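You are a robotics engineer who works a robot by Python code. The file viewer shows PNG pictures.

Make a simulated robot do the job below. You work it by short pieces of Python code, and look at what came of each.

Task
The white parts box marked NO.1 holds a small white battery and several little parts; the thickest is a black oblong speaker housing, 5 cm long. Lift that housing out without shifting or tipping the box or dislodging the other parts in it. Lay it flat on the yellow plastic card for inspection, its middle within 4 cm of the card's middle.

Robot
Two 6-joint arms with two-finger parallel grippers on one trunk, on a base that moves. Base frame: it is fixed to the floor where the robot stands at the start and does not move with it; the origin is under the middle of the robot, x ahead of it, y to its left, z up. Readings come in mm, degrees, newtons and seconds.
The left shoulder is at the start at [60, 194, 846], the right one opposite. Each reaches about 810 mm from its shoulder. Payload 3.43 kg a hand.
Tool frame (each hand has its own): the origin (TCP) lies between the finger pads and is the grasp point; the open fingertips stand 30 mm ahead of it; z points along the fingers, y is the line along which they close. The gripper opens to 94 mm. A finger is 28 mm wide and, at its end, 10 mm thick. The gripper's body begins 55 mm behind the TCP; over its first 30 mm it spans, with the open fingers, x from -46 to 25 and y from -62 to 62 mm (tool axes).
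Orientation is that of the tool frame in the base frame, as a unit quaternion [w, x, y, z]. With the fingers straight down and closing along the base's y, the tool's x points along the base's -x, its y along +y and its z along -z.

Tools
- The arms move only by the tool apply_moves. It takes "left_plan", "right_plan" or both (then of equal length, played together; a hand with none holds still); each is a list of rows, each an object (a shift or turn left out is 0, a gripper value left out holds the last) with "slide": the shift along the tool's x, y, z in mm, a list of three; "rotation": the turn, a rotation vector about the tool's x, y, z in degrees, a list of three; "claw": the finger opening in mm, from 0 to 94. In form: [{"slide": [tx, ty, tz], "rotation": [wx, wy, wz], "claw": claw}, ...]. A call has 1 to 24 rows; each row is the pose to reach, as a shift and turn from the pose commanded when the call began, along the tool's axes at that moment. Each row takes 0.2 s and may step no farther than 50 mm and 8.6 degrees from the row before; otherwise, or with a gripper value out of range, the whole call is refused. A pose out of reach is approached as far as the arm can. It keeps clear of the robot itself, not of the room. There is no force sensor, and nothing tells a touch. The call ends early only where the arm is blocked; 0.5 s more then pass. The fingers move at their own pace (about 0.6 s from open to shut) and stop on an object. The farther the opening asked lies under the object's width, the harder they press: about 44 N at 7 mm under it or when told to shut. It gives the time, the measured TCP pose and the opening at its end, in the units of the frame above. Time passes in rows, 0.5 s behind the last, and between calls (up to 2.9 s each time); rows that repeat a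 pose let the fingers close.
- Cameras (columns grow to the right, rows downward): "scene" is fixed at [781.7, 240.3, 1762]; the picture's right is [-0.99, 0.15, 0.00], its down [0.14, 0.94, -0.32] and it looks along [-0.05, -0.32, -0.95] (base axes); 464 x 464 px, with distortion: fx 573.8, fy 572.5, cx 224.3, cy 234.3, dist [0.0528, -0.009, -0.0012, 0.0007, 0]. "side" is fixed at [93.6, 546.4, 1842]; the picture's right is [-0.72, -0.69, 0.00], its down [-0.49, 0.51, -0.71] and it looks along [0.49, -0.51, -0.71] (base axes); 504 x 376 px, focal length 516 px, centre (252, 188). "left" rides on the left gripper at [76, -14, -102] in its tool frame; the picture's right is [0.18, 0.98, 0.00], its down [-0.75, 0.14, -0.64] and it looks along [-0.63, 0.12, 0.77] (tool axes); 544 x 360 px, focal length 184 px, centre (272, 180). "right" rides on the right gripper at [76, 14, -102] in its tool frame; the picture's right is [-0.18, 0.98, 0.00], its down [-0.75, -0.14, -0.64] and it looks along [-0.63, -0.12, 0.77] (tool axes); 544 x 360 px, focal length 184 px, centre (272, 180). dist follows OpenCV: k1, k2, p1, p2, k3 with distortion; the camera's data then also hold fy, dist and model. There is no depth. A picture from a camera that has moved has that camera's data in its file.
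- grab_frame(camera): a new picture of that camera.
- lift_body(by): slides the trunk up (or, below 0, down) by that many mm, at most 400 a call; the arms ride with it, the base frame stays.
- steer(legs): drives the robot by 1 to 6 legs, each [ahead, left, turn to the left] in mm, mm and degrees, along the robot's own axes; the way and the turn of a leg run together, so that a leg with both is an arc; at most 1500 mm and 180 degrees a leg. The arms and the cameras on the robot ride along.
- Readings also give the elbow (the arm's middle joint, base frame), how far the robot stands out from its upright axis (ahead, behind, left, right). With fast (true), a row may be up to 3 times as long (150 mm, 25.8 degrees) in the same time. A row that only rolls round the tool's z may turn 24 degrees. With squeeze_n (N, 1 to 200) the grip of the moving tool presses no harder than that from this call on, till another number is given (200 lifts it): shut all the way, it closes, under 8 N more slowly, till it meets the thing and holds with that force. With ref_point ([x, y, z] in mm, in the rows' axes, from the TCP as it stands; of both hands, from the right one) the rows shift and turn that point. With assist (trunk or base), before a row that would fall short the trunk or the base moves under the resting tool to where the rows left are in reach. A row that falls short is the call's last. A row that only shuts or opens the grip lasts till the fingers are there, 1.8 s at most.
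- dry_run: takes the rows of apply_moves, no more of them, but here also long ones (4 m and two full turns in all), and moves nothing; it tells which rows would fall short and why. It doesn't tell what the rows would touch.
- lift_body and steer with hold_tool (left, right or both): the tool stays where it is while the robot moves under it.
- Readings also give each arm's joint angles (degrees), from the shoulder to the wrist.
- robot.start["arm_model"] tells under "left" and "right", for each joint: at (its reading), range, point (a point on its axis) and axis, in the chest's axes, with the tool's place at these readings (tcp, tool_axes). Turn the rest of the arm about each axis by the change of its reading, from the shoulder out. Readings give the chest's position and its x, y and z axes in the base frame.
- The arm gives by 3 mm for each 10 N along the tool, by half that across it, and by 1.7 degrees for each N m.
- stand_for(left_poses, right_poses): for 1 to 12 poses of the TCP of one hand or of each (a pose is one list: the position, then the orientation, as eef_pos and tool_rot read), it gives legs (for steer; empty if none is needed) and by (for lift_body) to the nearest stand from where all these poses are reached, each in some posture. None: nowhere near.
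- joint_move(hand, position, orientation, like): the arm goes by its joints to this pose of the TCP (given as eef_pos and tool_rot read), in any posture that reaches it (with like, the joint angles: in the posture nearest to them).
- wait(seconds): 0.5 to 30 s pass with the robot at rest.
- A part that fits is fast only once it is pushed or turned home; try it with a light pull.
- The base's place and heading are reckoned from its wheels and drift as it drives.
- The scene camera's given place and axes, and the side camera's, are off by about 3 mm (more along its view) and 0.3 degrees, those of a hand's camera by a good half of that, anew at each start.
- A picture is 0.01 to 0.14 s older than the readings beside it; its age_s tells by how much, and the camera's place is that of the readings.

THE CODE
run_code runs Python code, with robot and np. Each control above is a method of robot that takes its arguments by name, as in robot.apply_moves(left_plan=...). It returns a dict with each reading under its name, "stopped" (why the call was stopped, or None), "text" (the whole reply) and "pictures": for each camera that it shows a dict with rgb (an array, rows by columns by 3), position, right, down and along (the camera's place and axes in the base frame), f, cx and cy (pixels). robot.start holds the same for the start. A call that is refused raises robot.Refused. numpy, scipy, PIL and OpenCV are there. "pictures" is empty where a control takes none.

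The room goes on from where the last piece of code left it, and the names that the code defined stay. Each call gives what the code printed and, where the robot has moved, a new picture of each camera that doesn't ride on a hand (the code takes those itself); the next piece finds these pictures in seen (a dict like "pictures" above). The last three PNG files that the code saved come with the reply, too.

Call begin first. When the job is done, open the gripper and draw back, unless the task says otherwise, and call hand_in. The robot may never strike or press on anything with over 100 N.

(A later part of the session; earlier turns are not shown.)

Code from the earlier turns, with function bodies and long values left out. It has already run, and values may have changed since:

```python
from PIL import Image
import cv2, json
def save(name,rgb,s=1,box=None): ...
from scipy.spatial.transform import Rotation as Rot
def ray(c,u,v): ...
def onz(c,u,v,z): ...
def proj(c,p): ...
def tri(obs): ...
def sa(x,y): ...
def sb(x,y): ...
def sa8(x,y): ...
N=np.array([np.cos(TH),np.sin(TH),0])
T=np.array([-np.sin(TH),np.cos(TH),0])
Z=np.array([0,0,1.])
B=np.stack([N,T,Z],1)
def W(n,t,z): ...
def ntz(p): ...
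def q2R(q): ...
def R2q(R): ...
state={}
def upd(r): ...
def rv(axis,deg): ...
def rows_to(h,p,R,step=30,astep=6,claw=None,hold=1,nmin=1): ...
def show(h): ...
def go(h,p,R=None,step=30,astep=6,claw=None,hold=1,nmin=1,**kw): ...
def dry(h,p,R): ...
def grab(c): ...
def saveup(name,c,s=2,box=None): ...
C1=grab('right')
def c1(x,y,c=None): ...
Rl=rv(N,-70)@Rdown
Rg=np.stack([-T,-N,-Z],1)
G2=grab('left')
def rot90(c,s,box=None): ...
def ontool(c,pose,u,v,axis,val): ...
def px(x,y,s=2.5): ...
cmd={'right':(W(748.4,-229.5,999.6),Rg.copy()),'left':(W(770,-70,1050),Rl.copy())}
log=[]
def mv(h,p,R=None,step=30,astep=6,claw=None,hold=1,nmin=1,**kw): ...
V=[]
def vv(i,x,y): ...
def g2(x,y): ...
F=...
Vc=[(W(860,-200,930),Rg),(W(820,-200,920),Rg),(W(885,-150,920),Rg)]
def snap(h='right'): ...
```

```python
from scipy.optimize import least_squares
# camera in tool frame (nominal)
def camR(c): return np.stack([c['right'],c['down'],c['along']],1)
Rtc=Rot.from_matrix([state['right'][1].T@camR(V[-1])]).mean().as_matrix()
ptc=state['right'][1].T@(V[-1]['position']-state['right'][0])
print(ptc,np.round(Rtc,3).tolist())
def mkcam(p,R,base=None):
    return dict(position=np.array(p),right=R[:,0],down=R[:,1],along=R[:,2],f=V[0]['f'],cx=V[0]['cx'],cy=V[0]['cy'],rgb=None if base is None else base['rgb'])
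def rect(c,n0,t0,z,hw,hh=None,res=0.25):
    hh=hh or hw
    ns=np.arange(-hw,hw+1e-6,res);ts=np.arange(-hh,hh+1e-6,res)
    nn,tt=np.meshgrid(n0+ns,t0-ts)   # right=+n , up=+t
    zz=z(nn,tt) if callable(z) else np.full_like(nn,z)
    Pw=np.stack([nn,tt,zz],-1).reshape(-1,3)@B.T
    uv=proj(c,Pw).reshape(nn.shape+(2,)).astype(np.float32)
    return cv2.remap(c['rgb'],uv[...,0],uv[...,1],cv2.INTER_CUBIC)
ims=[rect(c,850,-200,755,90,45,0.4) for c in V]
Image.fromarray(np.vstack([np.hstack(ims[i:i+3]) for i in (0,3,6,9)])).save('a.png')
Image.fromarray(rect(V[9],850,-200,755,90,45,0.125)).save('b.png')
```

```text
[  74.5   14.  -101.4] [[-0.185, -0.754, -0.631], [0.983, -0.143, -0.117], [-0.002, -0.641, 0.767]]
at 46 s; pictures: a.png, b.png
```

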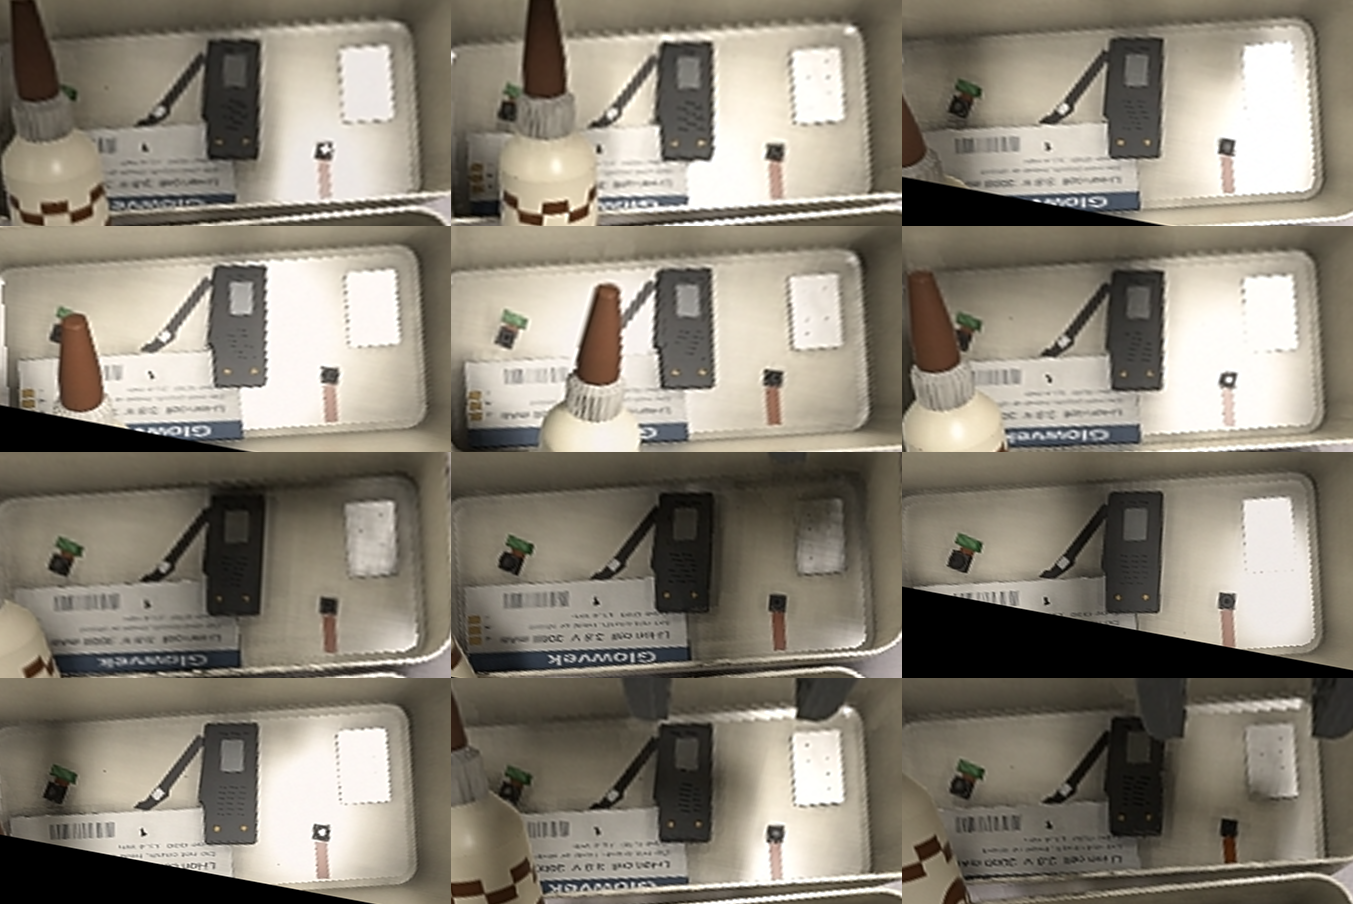

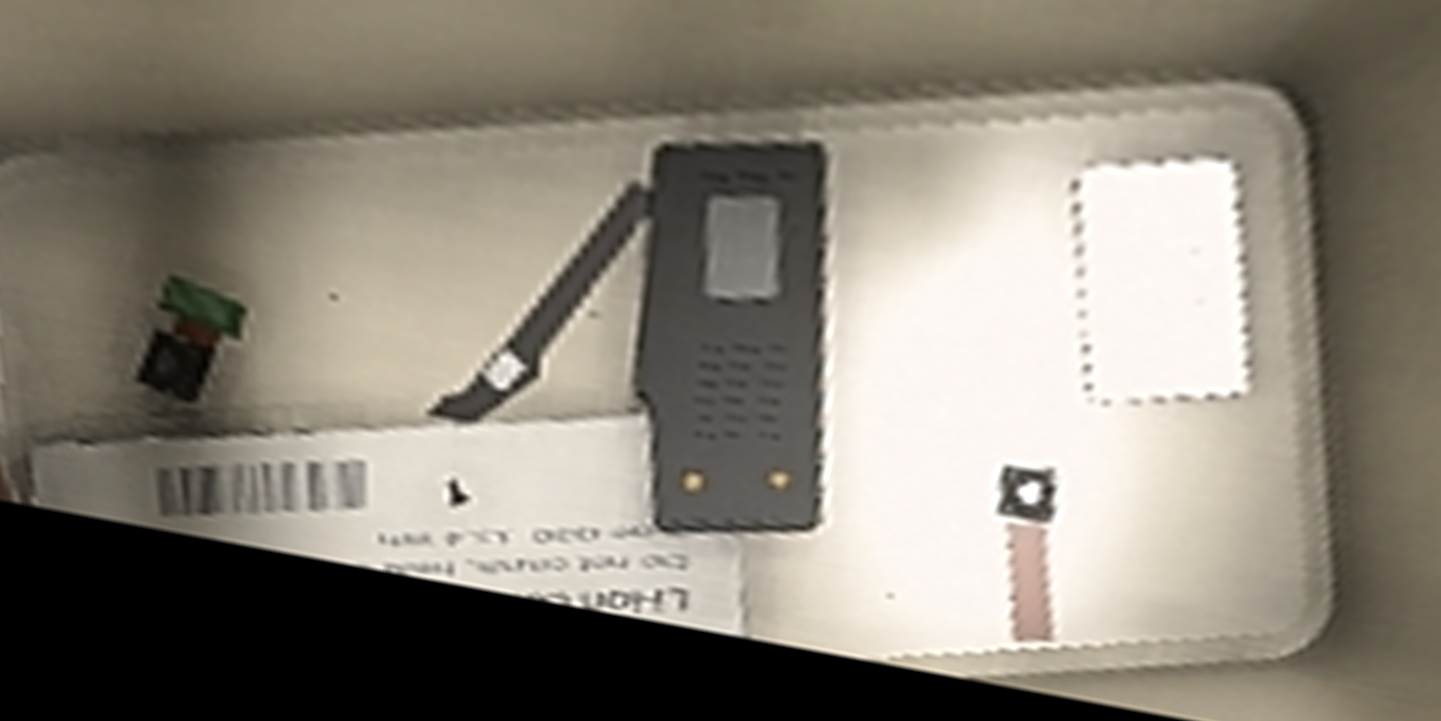

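```python
ptc=np.array([76,14,-102.])
d=np.array([Vc[i][1].T@(V[i]['position']-Vc[i][0]) for i in range(len(V))]);print('cam-cmd',d.mean(0),d.std(0))
Rs=Rot.from_matrix([Vc[i][1].T@camR(V[i]) for i in range(len(V))]);Rm=Rs.mean();print((Rs*Rm.inv()).as_rotvec(degrees=True).std(0)*10)
ptc=d.mean(0);Rtc=Rm.as_matrix()
feat={'gold1':(779,480,3),'gold2':(692,481,3),'label':(742,247,8),'flexdot':(505,371,4),'screw':(457,493,3.5),'barL':(175,490,5),'barR':(350,483,5),'green':(203,305,6),'cam1':(175,365,6),'cam2':(1028,492,5),
 'flextip':(455,408,4),'text':(640,600,6),'speck':(334,296,2),'flextop':(622,205,3.5),'hA':(822,528,3),'hD':(824,146,3),'hC':(655,146,3),'hB':(657,529,3),'batc':(40,445,4),'pinkroot':(1028,535,4)}
REF=9
def gray(a): return cv2.GaussianBlur(a.astype(np.float32),(0,0),1.2)
def track(c,ref,pref,pguess,hw,sr=4,res=.2):
    tp=gray(rect(ref,pref[0],pref[1],pref[2],hw,res=res)); im=gray(rect(c,pguess[0],pguess[1],pguess[2],hw+sr,res=res))
    m=cv2.matchTemplate(im,tp,cv2.TM_CCOEFF_NORMED);_,s,_,(x,y)=cv2.minMaxLoc(m)
    if not(0<x<m.shape[1]-1 and 0<y<m.shape[0]-1): return None,0
    dx=.5*(m[y,x-1]-m[y,x+1])/(m[y,x-1]-2*m[y,x]+m[y,x+1]);dy=.5*(m[y-1,x]-m[y+1,x])/(m[y-1,x]-2*m[y,x]+m[y+1,x])
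    return proj(c,W(pguess[0]+(x+dx)*res-sr,pguess[1]-((y+dy)*res-sr),pguess[2]))[0],s
FP={k:np.array([760+x*.125,-155-y*.125,755]) for k,(x,y,_) in feat.items()}
obs=[]
for k,(x,y,hw) in feat.items():
    ss=[]
    for i,c in enumerate(V):
        uv,s=track(c,V[REF],FP[k],FP[k],hw)
        ss.append(round(s,2))
        if s>0.8: obs.append((i,k,uv))
    print(k,ss)
def BA(obs,nv):
    ks=[k for k in feat if sum(o[1]==k for o in obs)>=4];ob=[o for o in obs if o[1] in ks]
    def cams(x): 
        out=[]
        for i in range(nv):
            p,R=Vc[i]; pc=0.75*(p+R@ptc)+0.25*V[i]['position']
            out.append(mkcam(pc+x[6*i:6*i+3],Rot.from_rotvec(np.radians(x[6*i+3:6*i+6])).as_matrix()@R@Rot.from_rotvec(np.radians(x[-3:])).as_matrix()@Rtc,V[i]))
        return out
    def f(x):
        cs=cams(x);pts=x[6*nv:-3].reshape(-1,3)
        pr=[proj(c,pts@B.T) for c in cs]
        res=[(pr[i][ks.index(k)]-uv)/0.15 for i,k,uv in ob]
        return np.concatenate([np.ravel(res),(x[:6*nv].reshape(-1,6)/[.5,.5,.5,.12,.12,.12]).ravel(),x[-3:]/0.2])
    x0=np.concatenate([np.zeros(6*nv),np.ravel([FP[k] for k in ks]),np.zeros(3)])
    s=least_squares(f,x0,loss='soft_l1')
    cov=np.linalg.inv(s.jac.T@s.jac);sd=np.sqrt(np.diag(cov))[6*nv:-3].reshape(-1,3)
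    pts=dict(zip(ks,s.x[6*nv:-3].reshape(-1,3)))
    for j,k in enumerate(ks): print(k,pts[k],sd[j],sum(o[1]==k for o in ob))
    print('med res px',np.median(np.abs(s.fun[:2*len(ob)]))*.15,'mount',s.x[-3:]*10);print(s.x[:6*nv].reshape(-1,6)*[1,1,1,10,10,10])
    return pts,cams(s.x)
pts,CB=BA(obs,len(V))
```

```text
cam-cmd [  76.2   14.8 -102.6] [1.  0.9 0.9]
[0.7 0.5 0.5]
gold1 [0.87, 0.88, 0.96, 0, 0.89, 0.9, 0.92, 0.92, 0.98, 1.0, 0.95, 0, 0.94]
gold2 [0.88, 0.9, 0.94, 0, 0.89, 0.95, 0.95, 0.98, 0.93, 1.0, 0.96, 0, 0.95]
label [0.93, 0.96, 0.98, 0.97, 0.95, 0.95, 0.95, 0.95, 0.96, 1.0, 0.89, 0.69, 0.97]
flexdot [0.94, 0.91, 0.97, 0.96, 0.2, 0.96, 0.95, 0.97, 0.97, 1.0, 0.98, 0.95, 0.98]
screw [0.92, 0.87, 0.94, 0.95, 0.23, 0.93, 0.91, 0.96, 0.92, 1.0, 0.96, 0.96, 0.97]
barL [0.13, 0.19, 0.79, 0, 0.78, 0, 0.78, 0.8, 0.34, 0.99, 0, 0.77, 0.79]
barR [0.95, 0, 0.96, 0.93, 0, 0.93, 0.92, 0.92, 0.4, 1.0, 0.95, 0.9, 0.95]
green [0, 0, 0.97, 0, 0.93, 0.93, 0.93, 0.94, 0.94, 1.0, 0.9, 0.92, 0.98]
cam1 [0, 0.85, 0.96, 0.72, 0.87, 0.55, 0.94, 0.9, 0.92, 1.0, 0.74, 0.92, 0.92]
cam2 [0.84, 0.84, 0.88, 0.86, 0.84, 0.93, 0.83, 0.82, 0.83, 1.0, 0.88, 0.82, 0.93]
flextip [0.93, 0.94, 0.98, 0.99, 0, 0.97, 0.96, 0.97, 0.98, 1.0, 0.9, 0.91, 0.97]
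text [0, 0, 0, 0, 0, 0, 0, 0, 0, 1.0, 0, 0.55, 0]
speck [0.8, 0.63, 0.6, 0.55, 0.58, 0.77, 0.56, 0, 0, 1.0, 0.58, 0.64, 0.61]
flextop [0.96, 0.96, 0.97, 0.96, 0.95, 0.97, 0.92, 0.91, 0.95, 1.0, 0.96, 0.93, 0.97]
hA [0.97, 0.97, 0.99, 0.97, 0.97, 0.98, 0.98, 0.91, 0.98, 1.0, 0.98, 0.95, 0.98]
hD [0.95, 0.94, 0.98, 0.96, 0.98, 0.98, 0.88, 0.95, 0.99, 1.0, 0.94, 0.69, 0.97]
hC [0.97, 0, 0.98, 0.95, 0.93, 0.96, 0, 0.98, 0.93, 1.0, 0.82, 0.98, 0.96]
hB [0.95, 0.95, 0.98, 0.97, 0.97, 0.98, 0.96, 0.95, 0.97, 1.0, 0.96, 0.94, 0.97]
batc [0.56, 0.8, 0, 0.78, 0.8, 0.55, 0.75, 0.84, 0, 1.0, 0, 0, 0]
pinkroot [0.95, 0.96, 0.95, 0.96, 0.91, 0.94, 0.91, 0.87, 0.93, 1.0, 0.93, 0.83, 0.93]
gold1 [ 858.  -213.2  759.9] [0.8 0.7 0.9] 11
gold2 [ 847.3 -213.3  760.2] [0.8 0.7 0.9] 11
label [ 853.5 -184.1  756.5] [0.8 0.8 1. ] 12
flexdot [ 823.4 -199.1  751.1] [0.8 0.8 1. ] 12
screw [ 818.  -214.7  755.6] [0.8 0.8 0.9] 12
barR [ 804.5 -213.5  754.9] [0.8 0.8 1. ] 10
green [ 784.9 -190.7  750.9] [0.9 0.8 1. ] 10
cam1 [ 781.3 -198.3  751.4] [0.9 0.8 1. ] 9
cam2 [ 890.  -214.5  751.4] [0.8 0.8 1. ] 13
flextip [ 817.3 -203.8  751.8] [0.8 0.8 1. ] 12
flextop [ 838.2 -178.1  751.2] [0.8 0.8 1. ] 13
hA [ 863.4 -219.1  756.8] [0.8 0.8 1. ] 13
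hD [ 863.9 -170.9  753.1] [0.8 0.8 1. ] 12
hC [ 842.6 -171.1  753.6] [0.8 0.8 1.1] 11
hB [ 843.  -219.2  757.1] [0.8 0.8 1. ] 13
pinkroot [ 890.  -220.1  750.7] [0.8 0.8 1.1] 13
med res px 0.050094765246157635 mount [-1.3 -0.4 -0.9]
[[-0.2  0.1  0.   0.3  0.6  0.7]
 [-0.1  0.1 -0.2  0.3  0.1  0.4]
 [ 0.3 -0.2  0.9 -0.2 -0.6 -0.3]
 [ 0.  -0.2 -0.4 -0.4  0.1 -0. ]
 [ 0.1  0.1  0.1  0.4 -0.2 -0.1]
 [-0.1  0.3  0.1  0.7  0.2 -0.3]
 [-0.4 -0.   0.1  0.   2.2  0.1]
 [ 0.1  0.2  0.   0.1  0.3  0.2]
 [-0.1 -0.1 -0.1 -0.1  0.2 -0.4]
 [ 0.4  0.4 -0.1  0.6 -0.7 -0.2]
 [-0.  -0.2  0.2 -0.3  0.2  0.3]
 [ 0.  -0.2 -0.3 -0.6 -0.3  0.1]
 [ 0.1 -0.4 -0.  -0.8 -0.6  0.1]]
at 46 s; pictures: none, as the robot has not moved
```

```python
from PIL import ImageDraw
def overlay(c,cam,segs,s,box,col=(255,0,0)):
    im=rot90(c,s,box);dr=ImageDraw.Draw(im)
    for seg in segs:
        uv=proj(cam,np.array(seg,float));uv=(uv+.5-np.array(box[:2]))*s-.5
        dr.line([tuple(x) for x in uv],fill=col,width=1)
    return im
def fing(w):
    S=[]
    for sg in(1,-1):
        a,b=sg*w/2,sg*(w/2+10)
        S+=[[(14,a,0),(14,a,30),(14,b,30),(14,b,10)],[(14,a,30),(-14,a,30),(-14,a,0)],[(-14,a,30),(-14,b,30),(14,b,30)]]
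    return S
tc=mkcam([76,14,-102],Rtc)
overlay(V[12],tc,fing(31.9),12,(215,115,335,200)).save('a.png')
overlay(V[2],tc,fing(59.8),9,(195,115,355,200)).save('b.png')
overlay(C1,tc,fing(94),7,(175,115,375,200)).save('c.png')
```

```text
at 46 s; pictures: a.png, b.png, c.png
```

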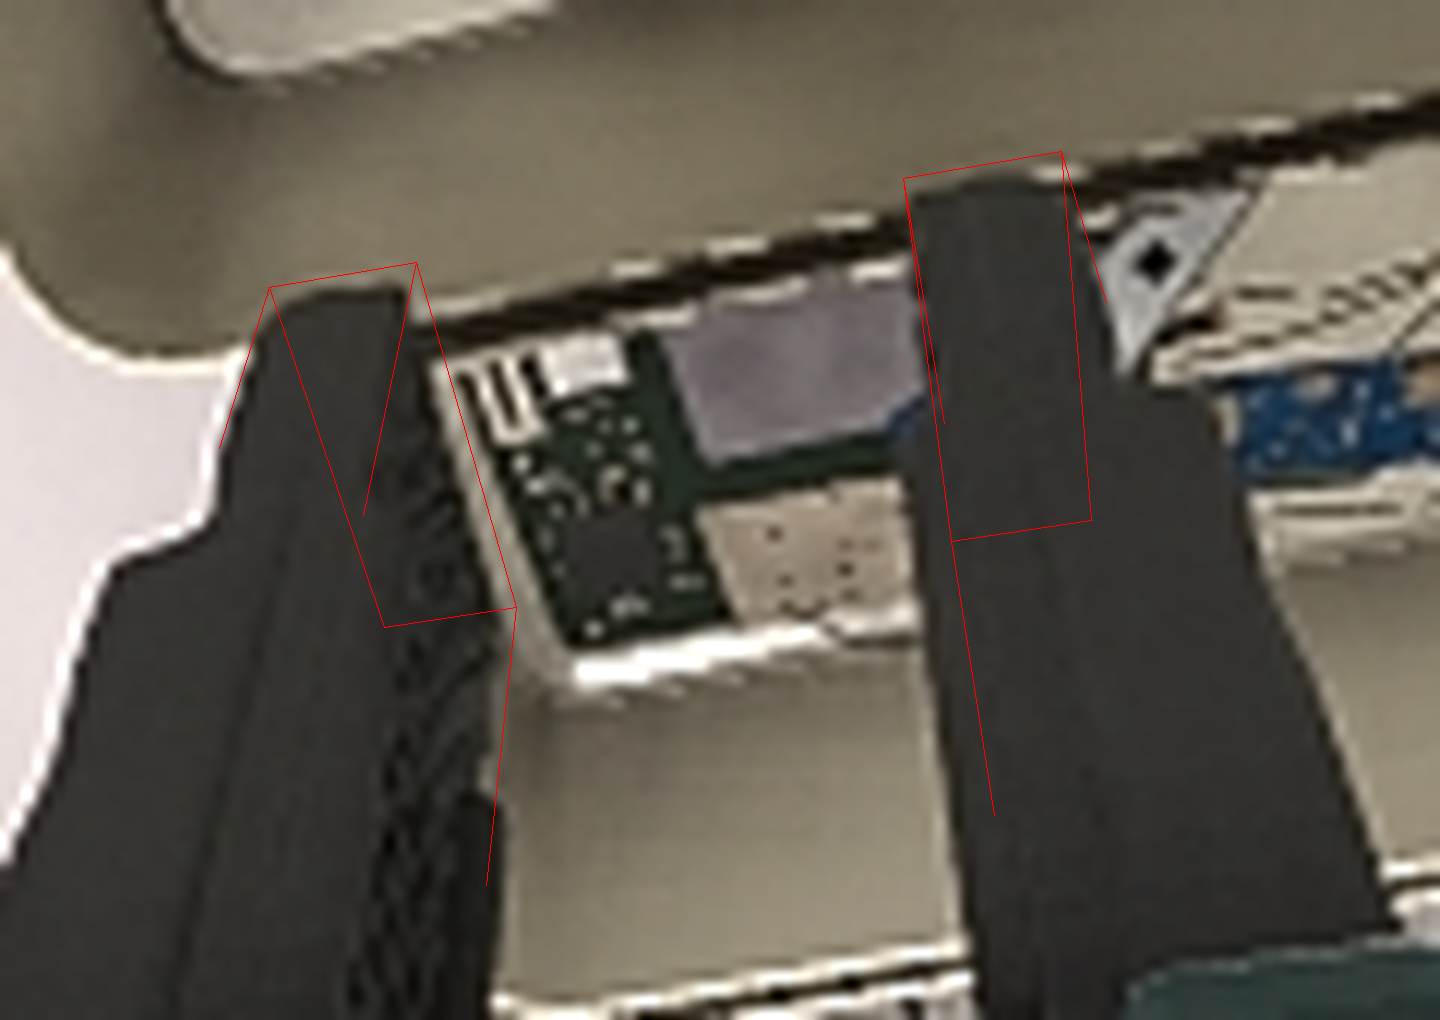

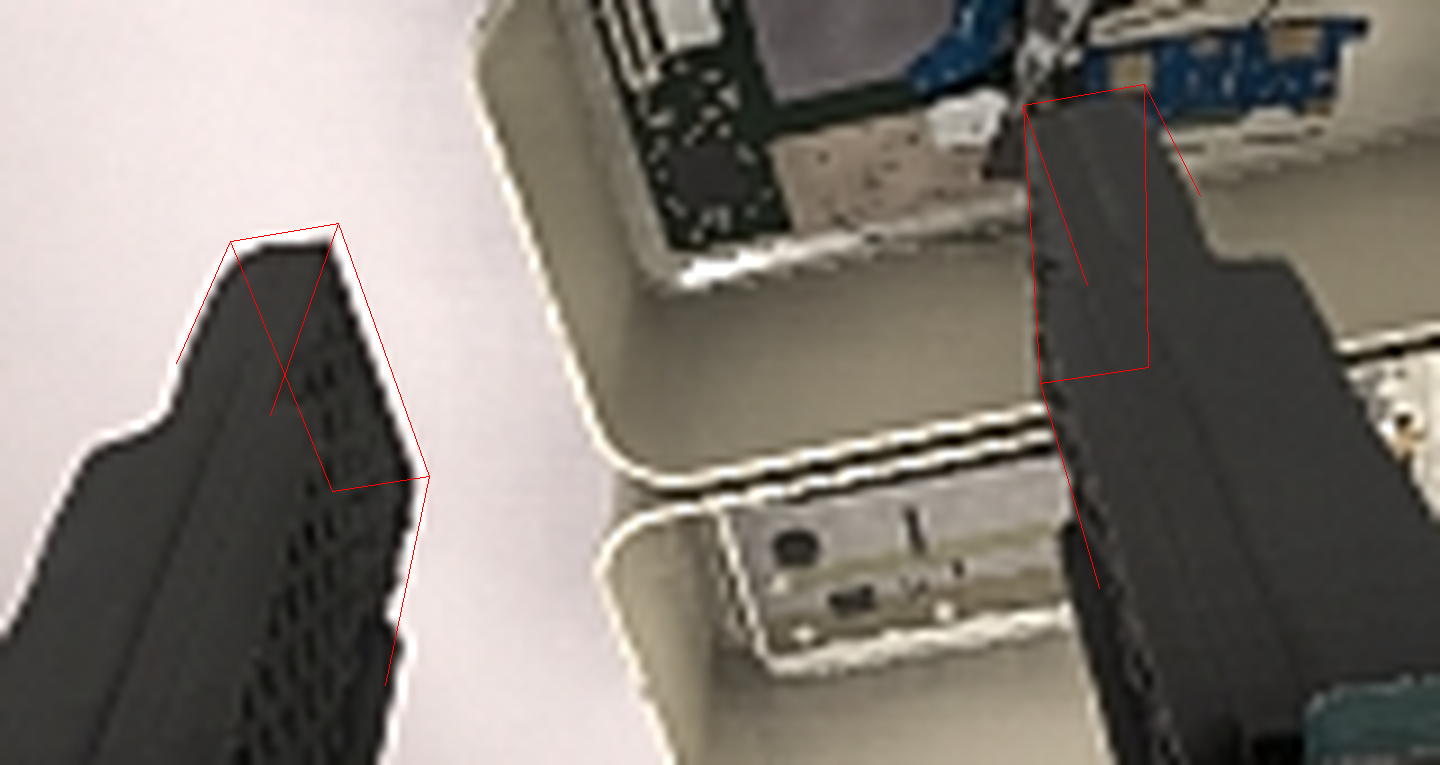

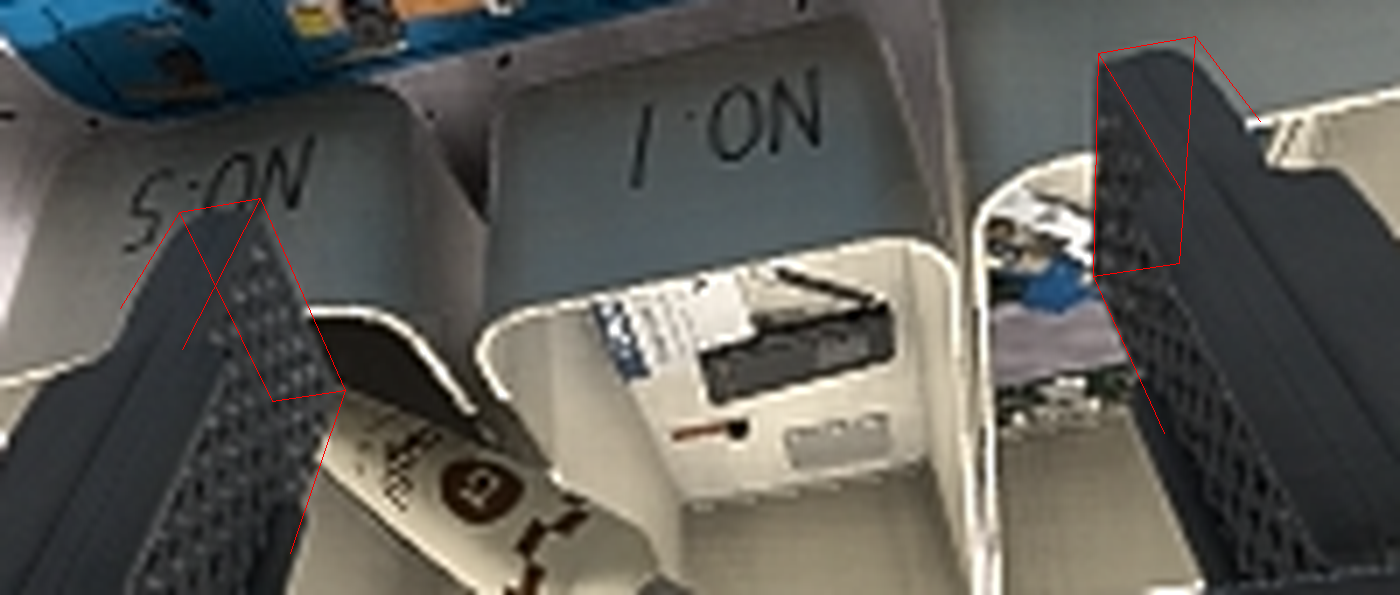

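```python
Rgr=rv(N,-3)@rv(T,3.5)@rv(Z,-0.8)@Rg
print(np.round(B.T@Rgr,3).tolist())
tipc=W(852.3,-188,752.3)
bias=W(-0.8,-0.2,0.6)
def tcp_for(h): return tipc-(30+h)*Rgr[:,2]-bias
print(ntz(tcp_for(0)),ntz(tcp_for(70)))
mv('right',tcp_for(75),Rgr,claw=31,step=15,hold=2)
c=snap()
dry('left',W(880,-30,940),Rl)
mv('left',W(880,-30,940),Rl)
LG=grab('left')
ztop=lambda n,t: 756.5-(t+184.1)*0.121
im=[rect(CB[i],853,-195,ztop,25,32,0.1) for i in (9,10,4)]
Image.fromarray(np.hstack(im)).save('a.png')
rot90(LG,2.5).save('b.png')
rot90(c,4,(130,0,430,220)).save('c.png')
```

```text
[[-0.014, -0.998, -0.061], [-0.998, 0.017, -0.052], [0.053, 0.06, -0.997]]
[ 854.9 -186.2  781.6] [ 859.2 -182.6  851.4]
right cmd [ 859.5 -182.3  856.4] err [-1.8  0.5  0.4] rot err [ 0.3 -0.2  0. ] chest [ 262.   -29.  1023.8] grip 31.0 stopped None
every row is in reach
left cmd [880. -30. 940.] err [ 1.1 -1.2 -0.9] rot err [ 0.3  0.2 -0.1] chest [ 262.2  -29.1 1023.8] grip 94.0 stopped None
at 49 s; pictures: scene, side, a.png, b.png, c.png
```

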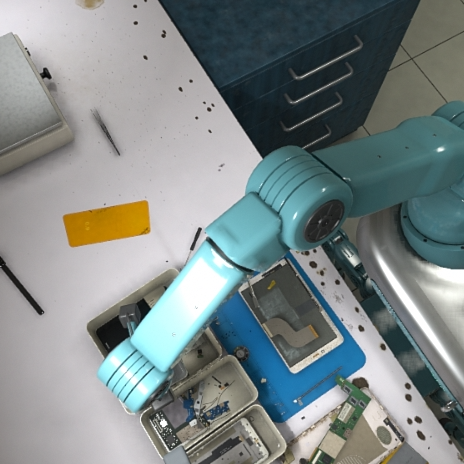

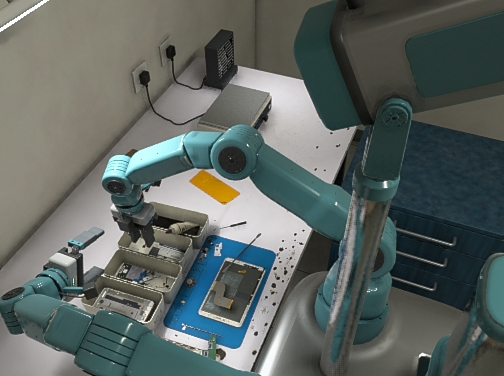

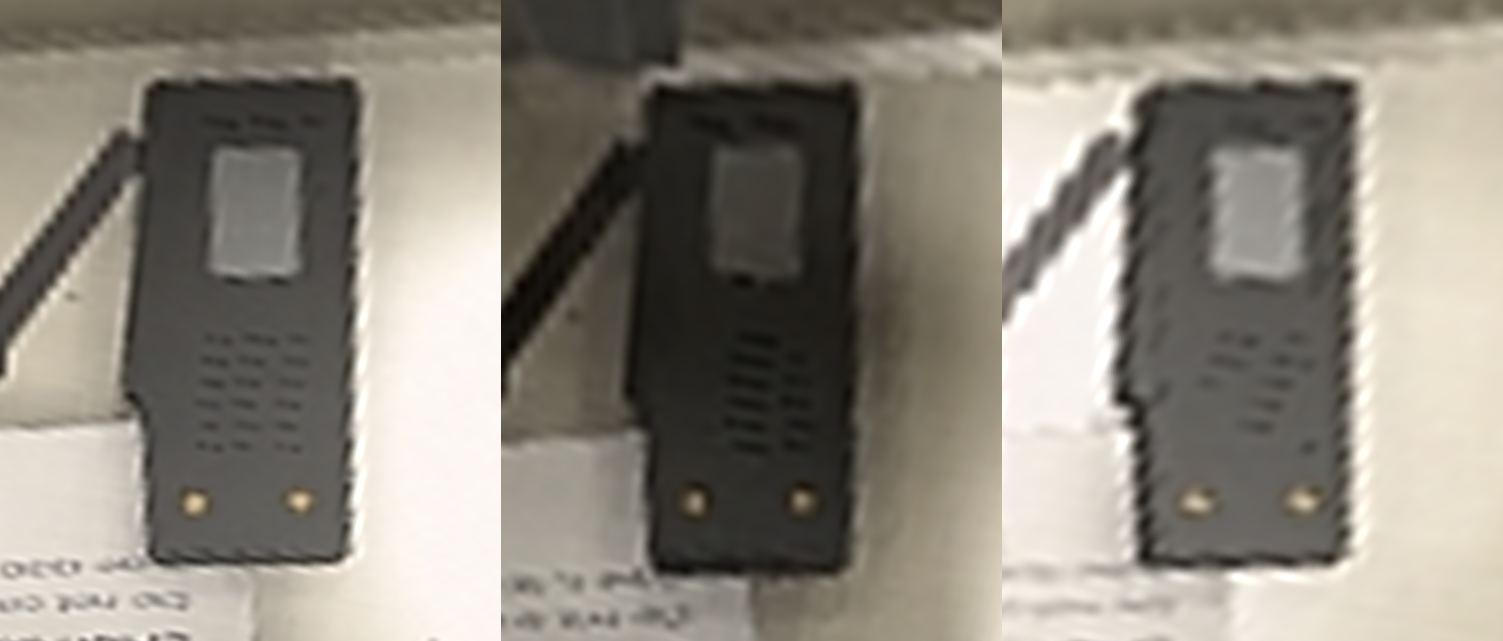

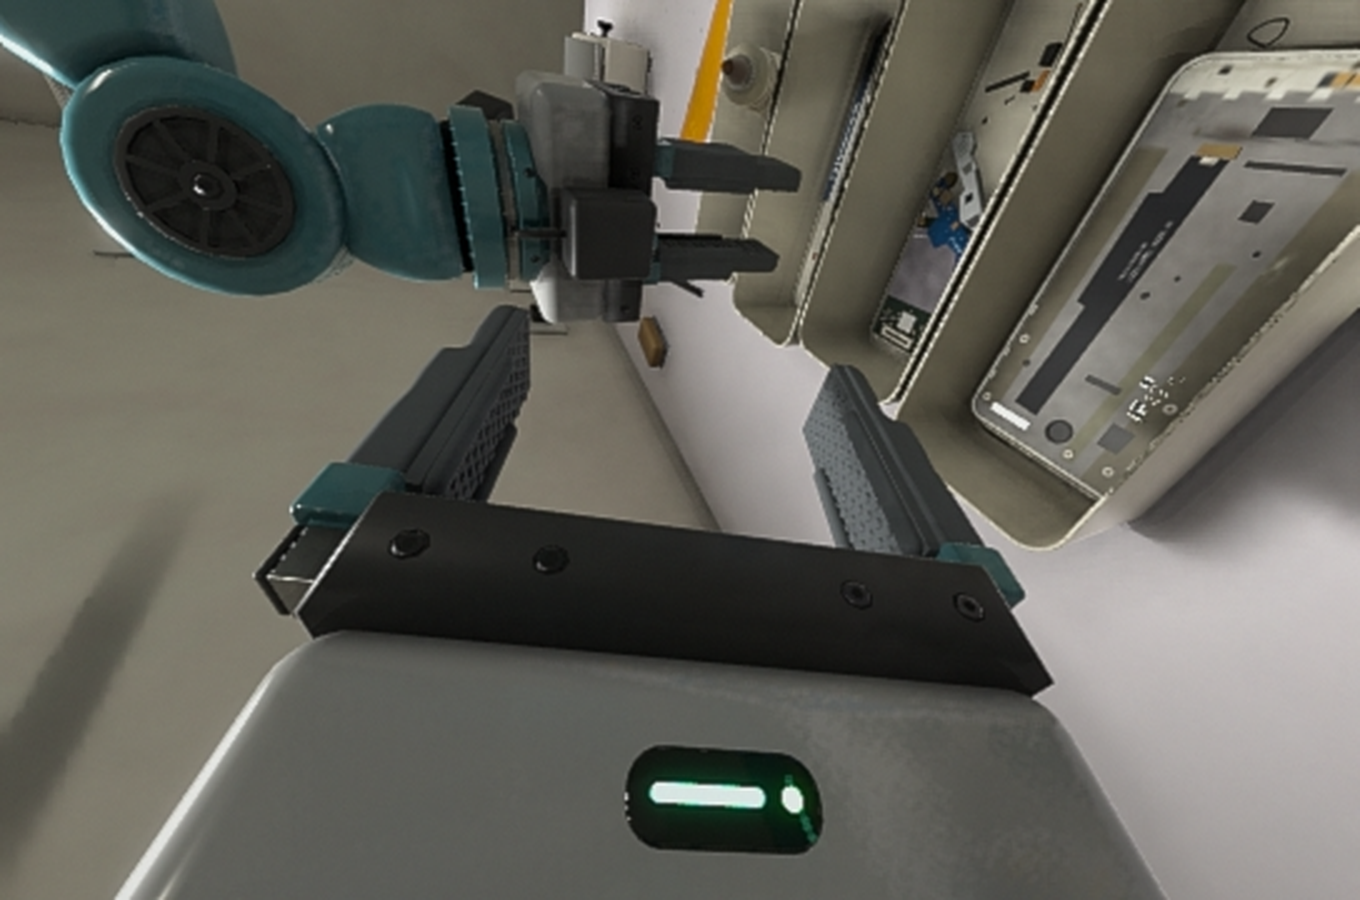

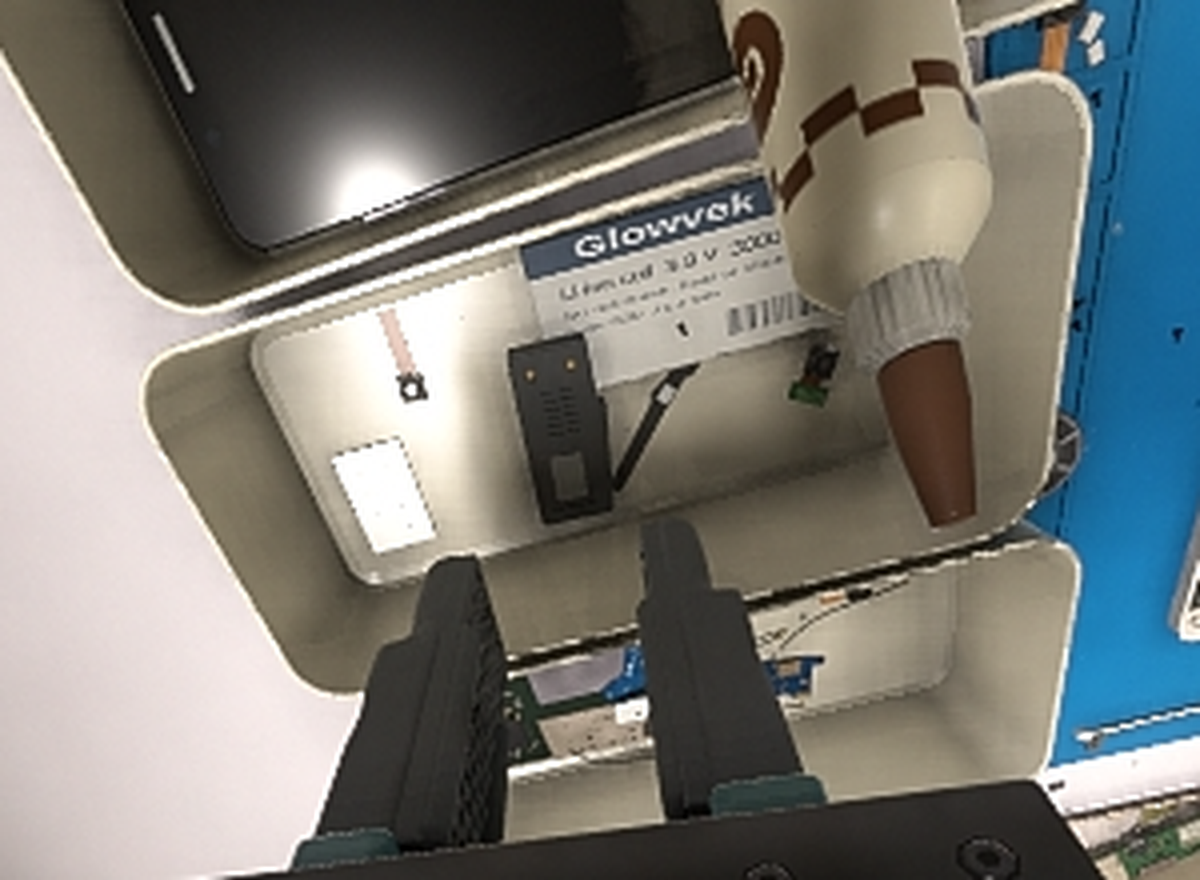

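```python
hwid={k:v[2] for k,v in feat.items()}
Rmount=Rot.from_rotvec(np.radians([-.13,-.04,-.09])).as_matrix()@Rtc
def locate(c,pose,keys=('gold1','gold2','label','flexdot','screw','barR','green','cam1','cam2','flextip','pinkroot'),w=31,verbose=True):
    p,R=pose
    c0=mkcam(p+R@ptc,R@Rmount,c)
    ob=[]
    for k in keys:
        uv,s=track(c0,CB[REF],pts[k],pts[k],hwid[k])
        if s>0.8: ob.append((k,uv))
    def cam(x): return mkcam(c0['position']+x[:3],Rot.from_rotvec(np.radians(x[3:])).as_matrix()@R@Rmount,c)
    def f(x):
        cc=cam(x);return np.concatenate([np.ravel([(proj(cc,B@pts[k])[0]-uv)/.15 for k,uv in ob]),x/[1.5,1.5,1.5,.25,.25,.25]])
    s=least_squares(f,np.zeros(6),loss='soft_l1');cc=cam(s.x)
    Rt=camR(cc)@Rmount.T;pt=cc['position']-Rt@np.array([76,14,-102.])
    if verbose:
        print('used',[k for k,_ in ob],'res',np.round(np.abs(s.fun[:-6]).max()*.15,2),'shift',ntz(s.x[:3]),'rot*10',ntz(s.x[3:])*10)
        print('tip centre',ntz(pt+Rt@[0,0,30]),'cmd tip',ntz(p+R@[0,0,30]))
        print('near corners',[ntz(pt+Rt@[x,w/2,30]) for x in(14,-14)],'far',[ntz(pt+Rt@[x,-w/2,30]) for x in(14,-14)])
    return cc,(pt,Rt)
cc,tp=locate(c,cmd['right'])
def v4(c,x,y): return (c,130+(x+.5)/4-.5,(y+.5)/4-.5)
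# rim (+t wall) : intersect with heights for two views
for z in (804,808,812):
    print(z,[ntz(onz(*v4(CB[9],*q),z)) for q in [(500,488),(700,437),(900,385)]],[ntz(onz(*v4(cc,*q),z)) for q in [(520,662),(620,632),(800,588)]])
print('gtip',ntz(tri([v4(CB[9],1105,155),v4(cc,953,516),v4(CB[10],1003,594),v4(CB[2],1000,183),(LG,*px(730,68))])[0]))
Rgr=rv(N,-3)@rv(T,3.5)@rv(Z,-1.8)@Rg
tipc=W(852.1,-188,752.3)
mv('right',tcp_for(40),Rgr,step=8,hold=2)
c=snap();cc,tp=locate(c,cmd['right'])
LG=grab('left')
rot90(LG,5,(180,0,380,160)).save('b.png')
rot90(c,4,(130,0,430,220)).save('c.png')
```

```text
used ['gold1', 'gold2', 'label', 'flexdot', 'screw', 'barR', 'green', 'cam1', 'cam2', 'flextip', 'pinkroot'] res 0.41 shift [0.1 0.2 0.2] rot*10 [ 0.3 -0.3  2.4]
tip centre [ 856.9 -183.7  827.3] cmd tip [ 857.7 -183.9  826.5]
near corners [array([ 841.3, -197.5,  829. ]), array([ 841.5, -169.5,  827.5])] far [array([ 872.2, -197.9,  827.1]), array([ 872.5, -169.9,  825.7])]
804 [array([ 876.9, -156.7,  804. ]), array([ 833.9, -159.8,  804. ]), array([ 794.5, -162.8,  804. ])] [array([ 874. , -156.4,  804. ]), array([ 847.7, -159.3,  804. ]), array([ 803. , -161.7,  804. ])]
808 [array([ 876.2, -158.3,  808. ]), array([ 834.3, -161.3,  808. ]), array([ 795.9, -164.2,  808. ])] [array([ 873.4, -158.8,  808. ]), array([ 847.8, -161.7,  808. ]), array([ 804.2, -164. ,  808. ])]
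812 [array([ 875.5, -159.9,  812. ]), array([ 834.7, -162.8,  812. ]), array([ 797.4, -165.6,  812. ])] [array([ 872.8, -161.2,  812. ]), array([ 847.8, -164. ,  812. ]), array([ 805.4, -166.2,  812. ])]
gtip [ 799.6 -202.9  865.6]
right cmd [ 857.2 -184.1  821.5] err [-0.2 -1.8  0.8] rot err [ 0.5 -0.2  0.2] chest [ 262.9  -29.5 1025.2] grip 31.0 stopped None
used ['gold1', 'gold2', 'label', 'flexdot', 'screw', 'barR', 'green', 'cam1', 'cam2', 'flextip', 'pinkroot'] res 0.42 shift [ 0.3  0.  -0. ] rot*10 [ 0.6 -0.   2.1]
tip centre [ 854.7 -185.6  792.3] cmd tip [ 855.3 -185.7  791.6]
near corners [array([ 838.9, -199.1,  793.9]), array([ 839.6, -171.1,  792.4])] far [array([ 869.8, -200.1,  792.1]), array([ 870.6, -172.1,  790.6])]
at 51 s; pictures: scene, side, b.png, c.png
```

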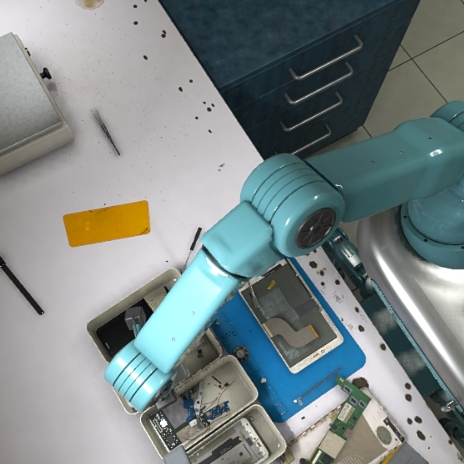

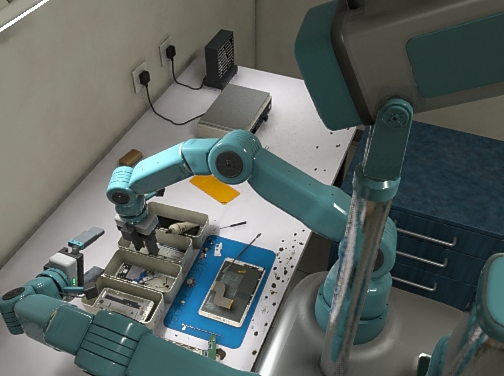

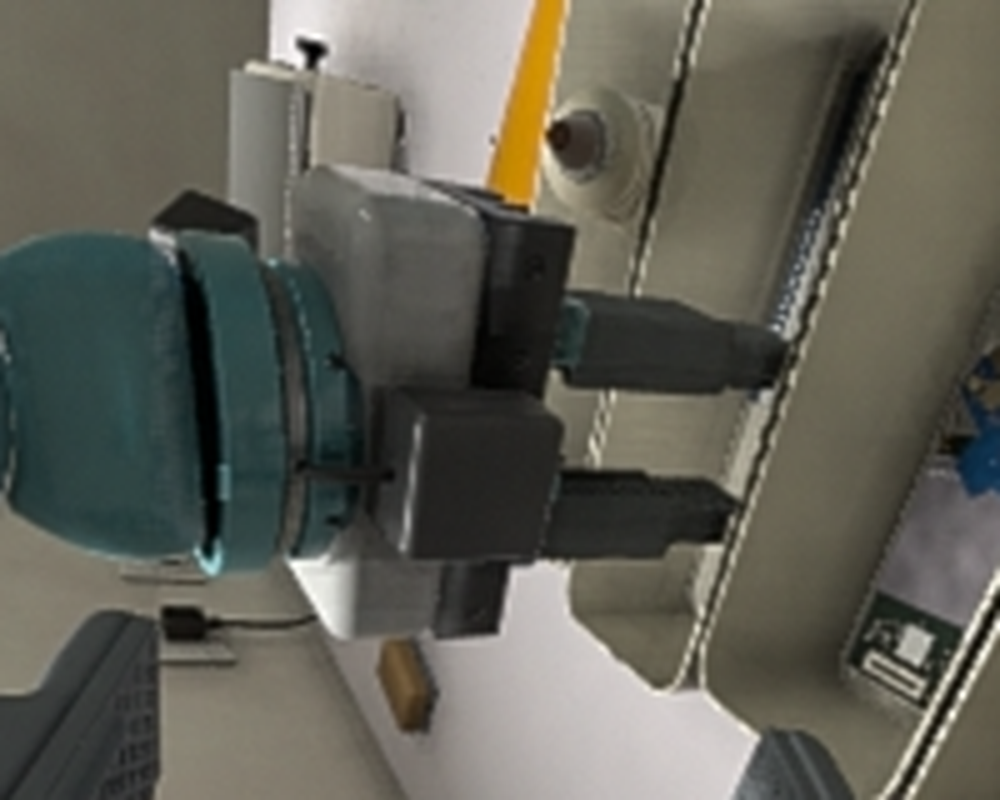

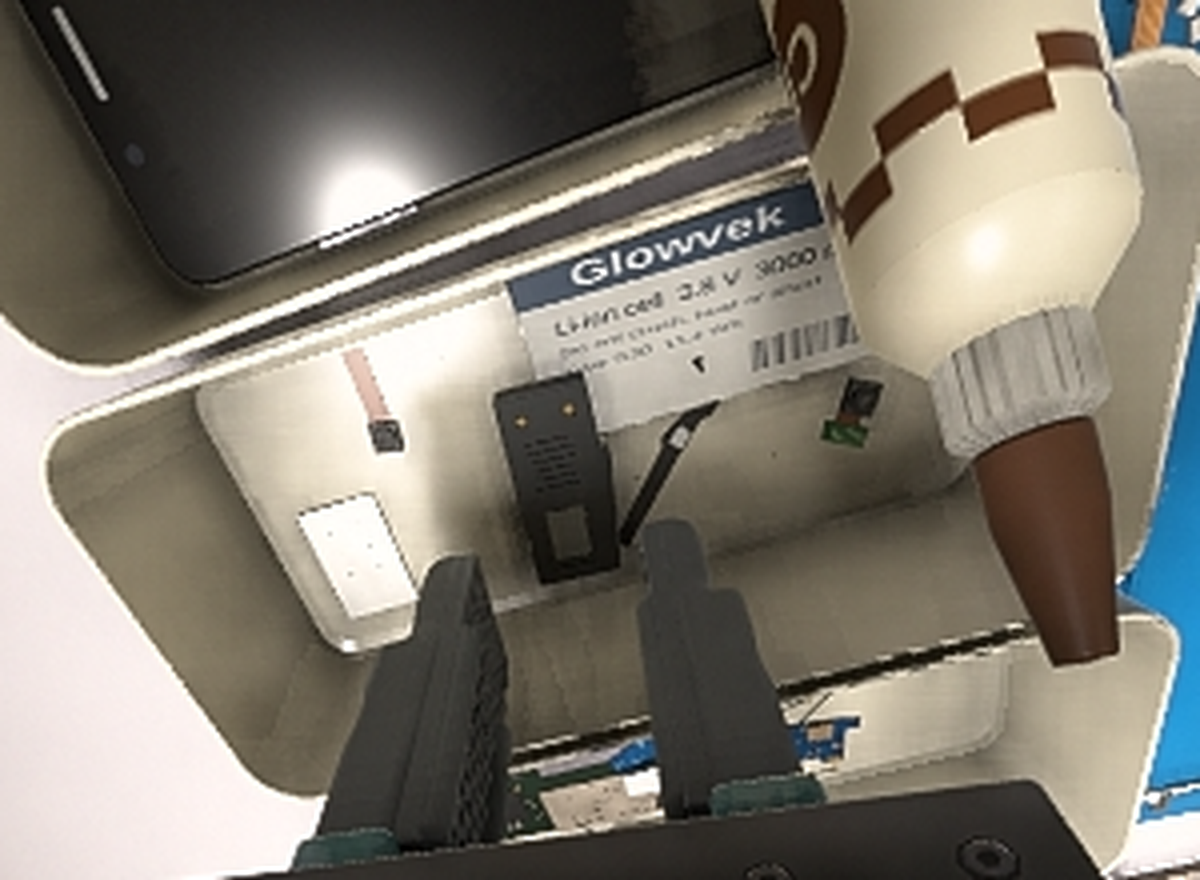

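```python
mv('right',tcp_for(22),Rgr,step=6,hold=2)
c=snap();cc,tp=locate(c,cmd['right'])
mv('right',tcp_for(10),Rgr,step=4,hold=2)
c=snap();cc,tp=locate(c,cmd['right'],keys=('gold1','gold2','label','screw','barR','green','cam1','cam2','flextip','pinkroot'))
LG=grab('left')
rot90(LG,5,(180,0,380,160)).save('b.png')
rot90(c,4,(130,0,430,220)).save('c.png')
```

```text
right cmd [ 856.1 -185.1  803.5] err [ 0.6 -0.6 -0.2] rot err [ 0.3 -0.2  0.1] chest [ 263.   -29.4 1025.2] grip 31.0 stopped None
used ['gold1', 'gold2', 'label', 'flexdot', 'screw', 'barR', 'green', 'cam1', 'flextip', 'pinkroot'] res 0.44 shift [ 0.4  0.  -0.1] rot*10 [ 0.9 -0.7  2.4]
tip centre [ 853.8 -186.5  774.3] cmd tip [ 854.2 -186.7  773.6]
near corners [array([ 838. , -200. ,  775.9]), array([ 838.7, -172.1,  774.4])] far [array([ 868.9, -201. ,  774.1]), array([ 869.7, -173. ,  772.6])]
right cmd [ 855.3 -185.7  791.6] err [-0.5  0.1  0.3] rot err [ 0.3 -0.2  0.1] chest [ 263.1  -29.5 1025.2] grip 31.0 stopped None
used ['gold1', 'gold2', 'label', 'screw', 'barR', 'green', 'cam1', 'cam2', 'flextip', 'pinkroot'] res 0.62 shift [ 0.5  0.2 -0.4] rot*10 [-0.3 -0.7  1.8]
tip centre [ 853.3 -187.3  761.9] cmd tip [ 853.5 -187.3  761.7]
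near corners [array([ 837.4, -200.8,  763.5]), array([ 838.2, -172.8,  762. ])] far [array([ 868.4, -201.7,  761.8]), array([ 869.1, -173.8,  760.2])]
at 53 s; pictures: scene, side, b.png, c.png
```

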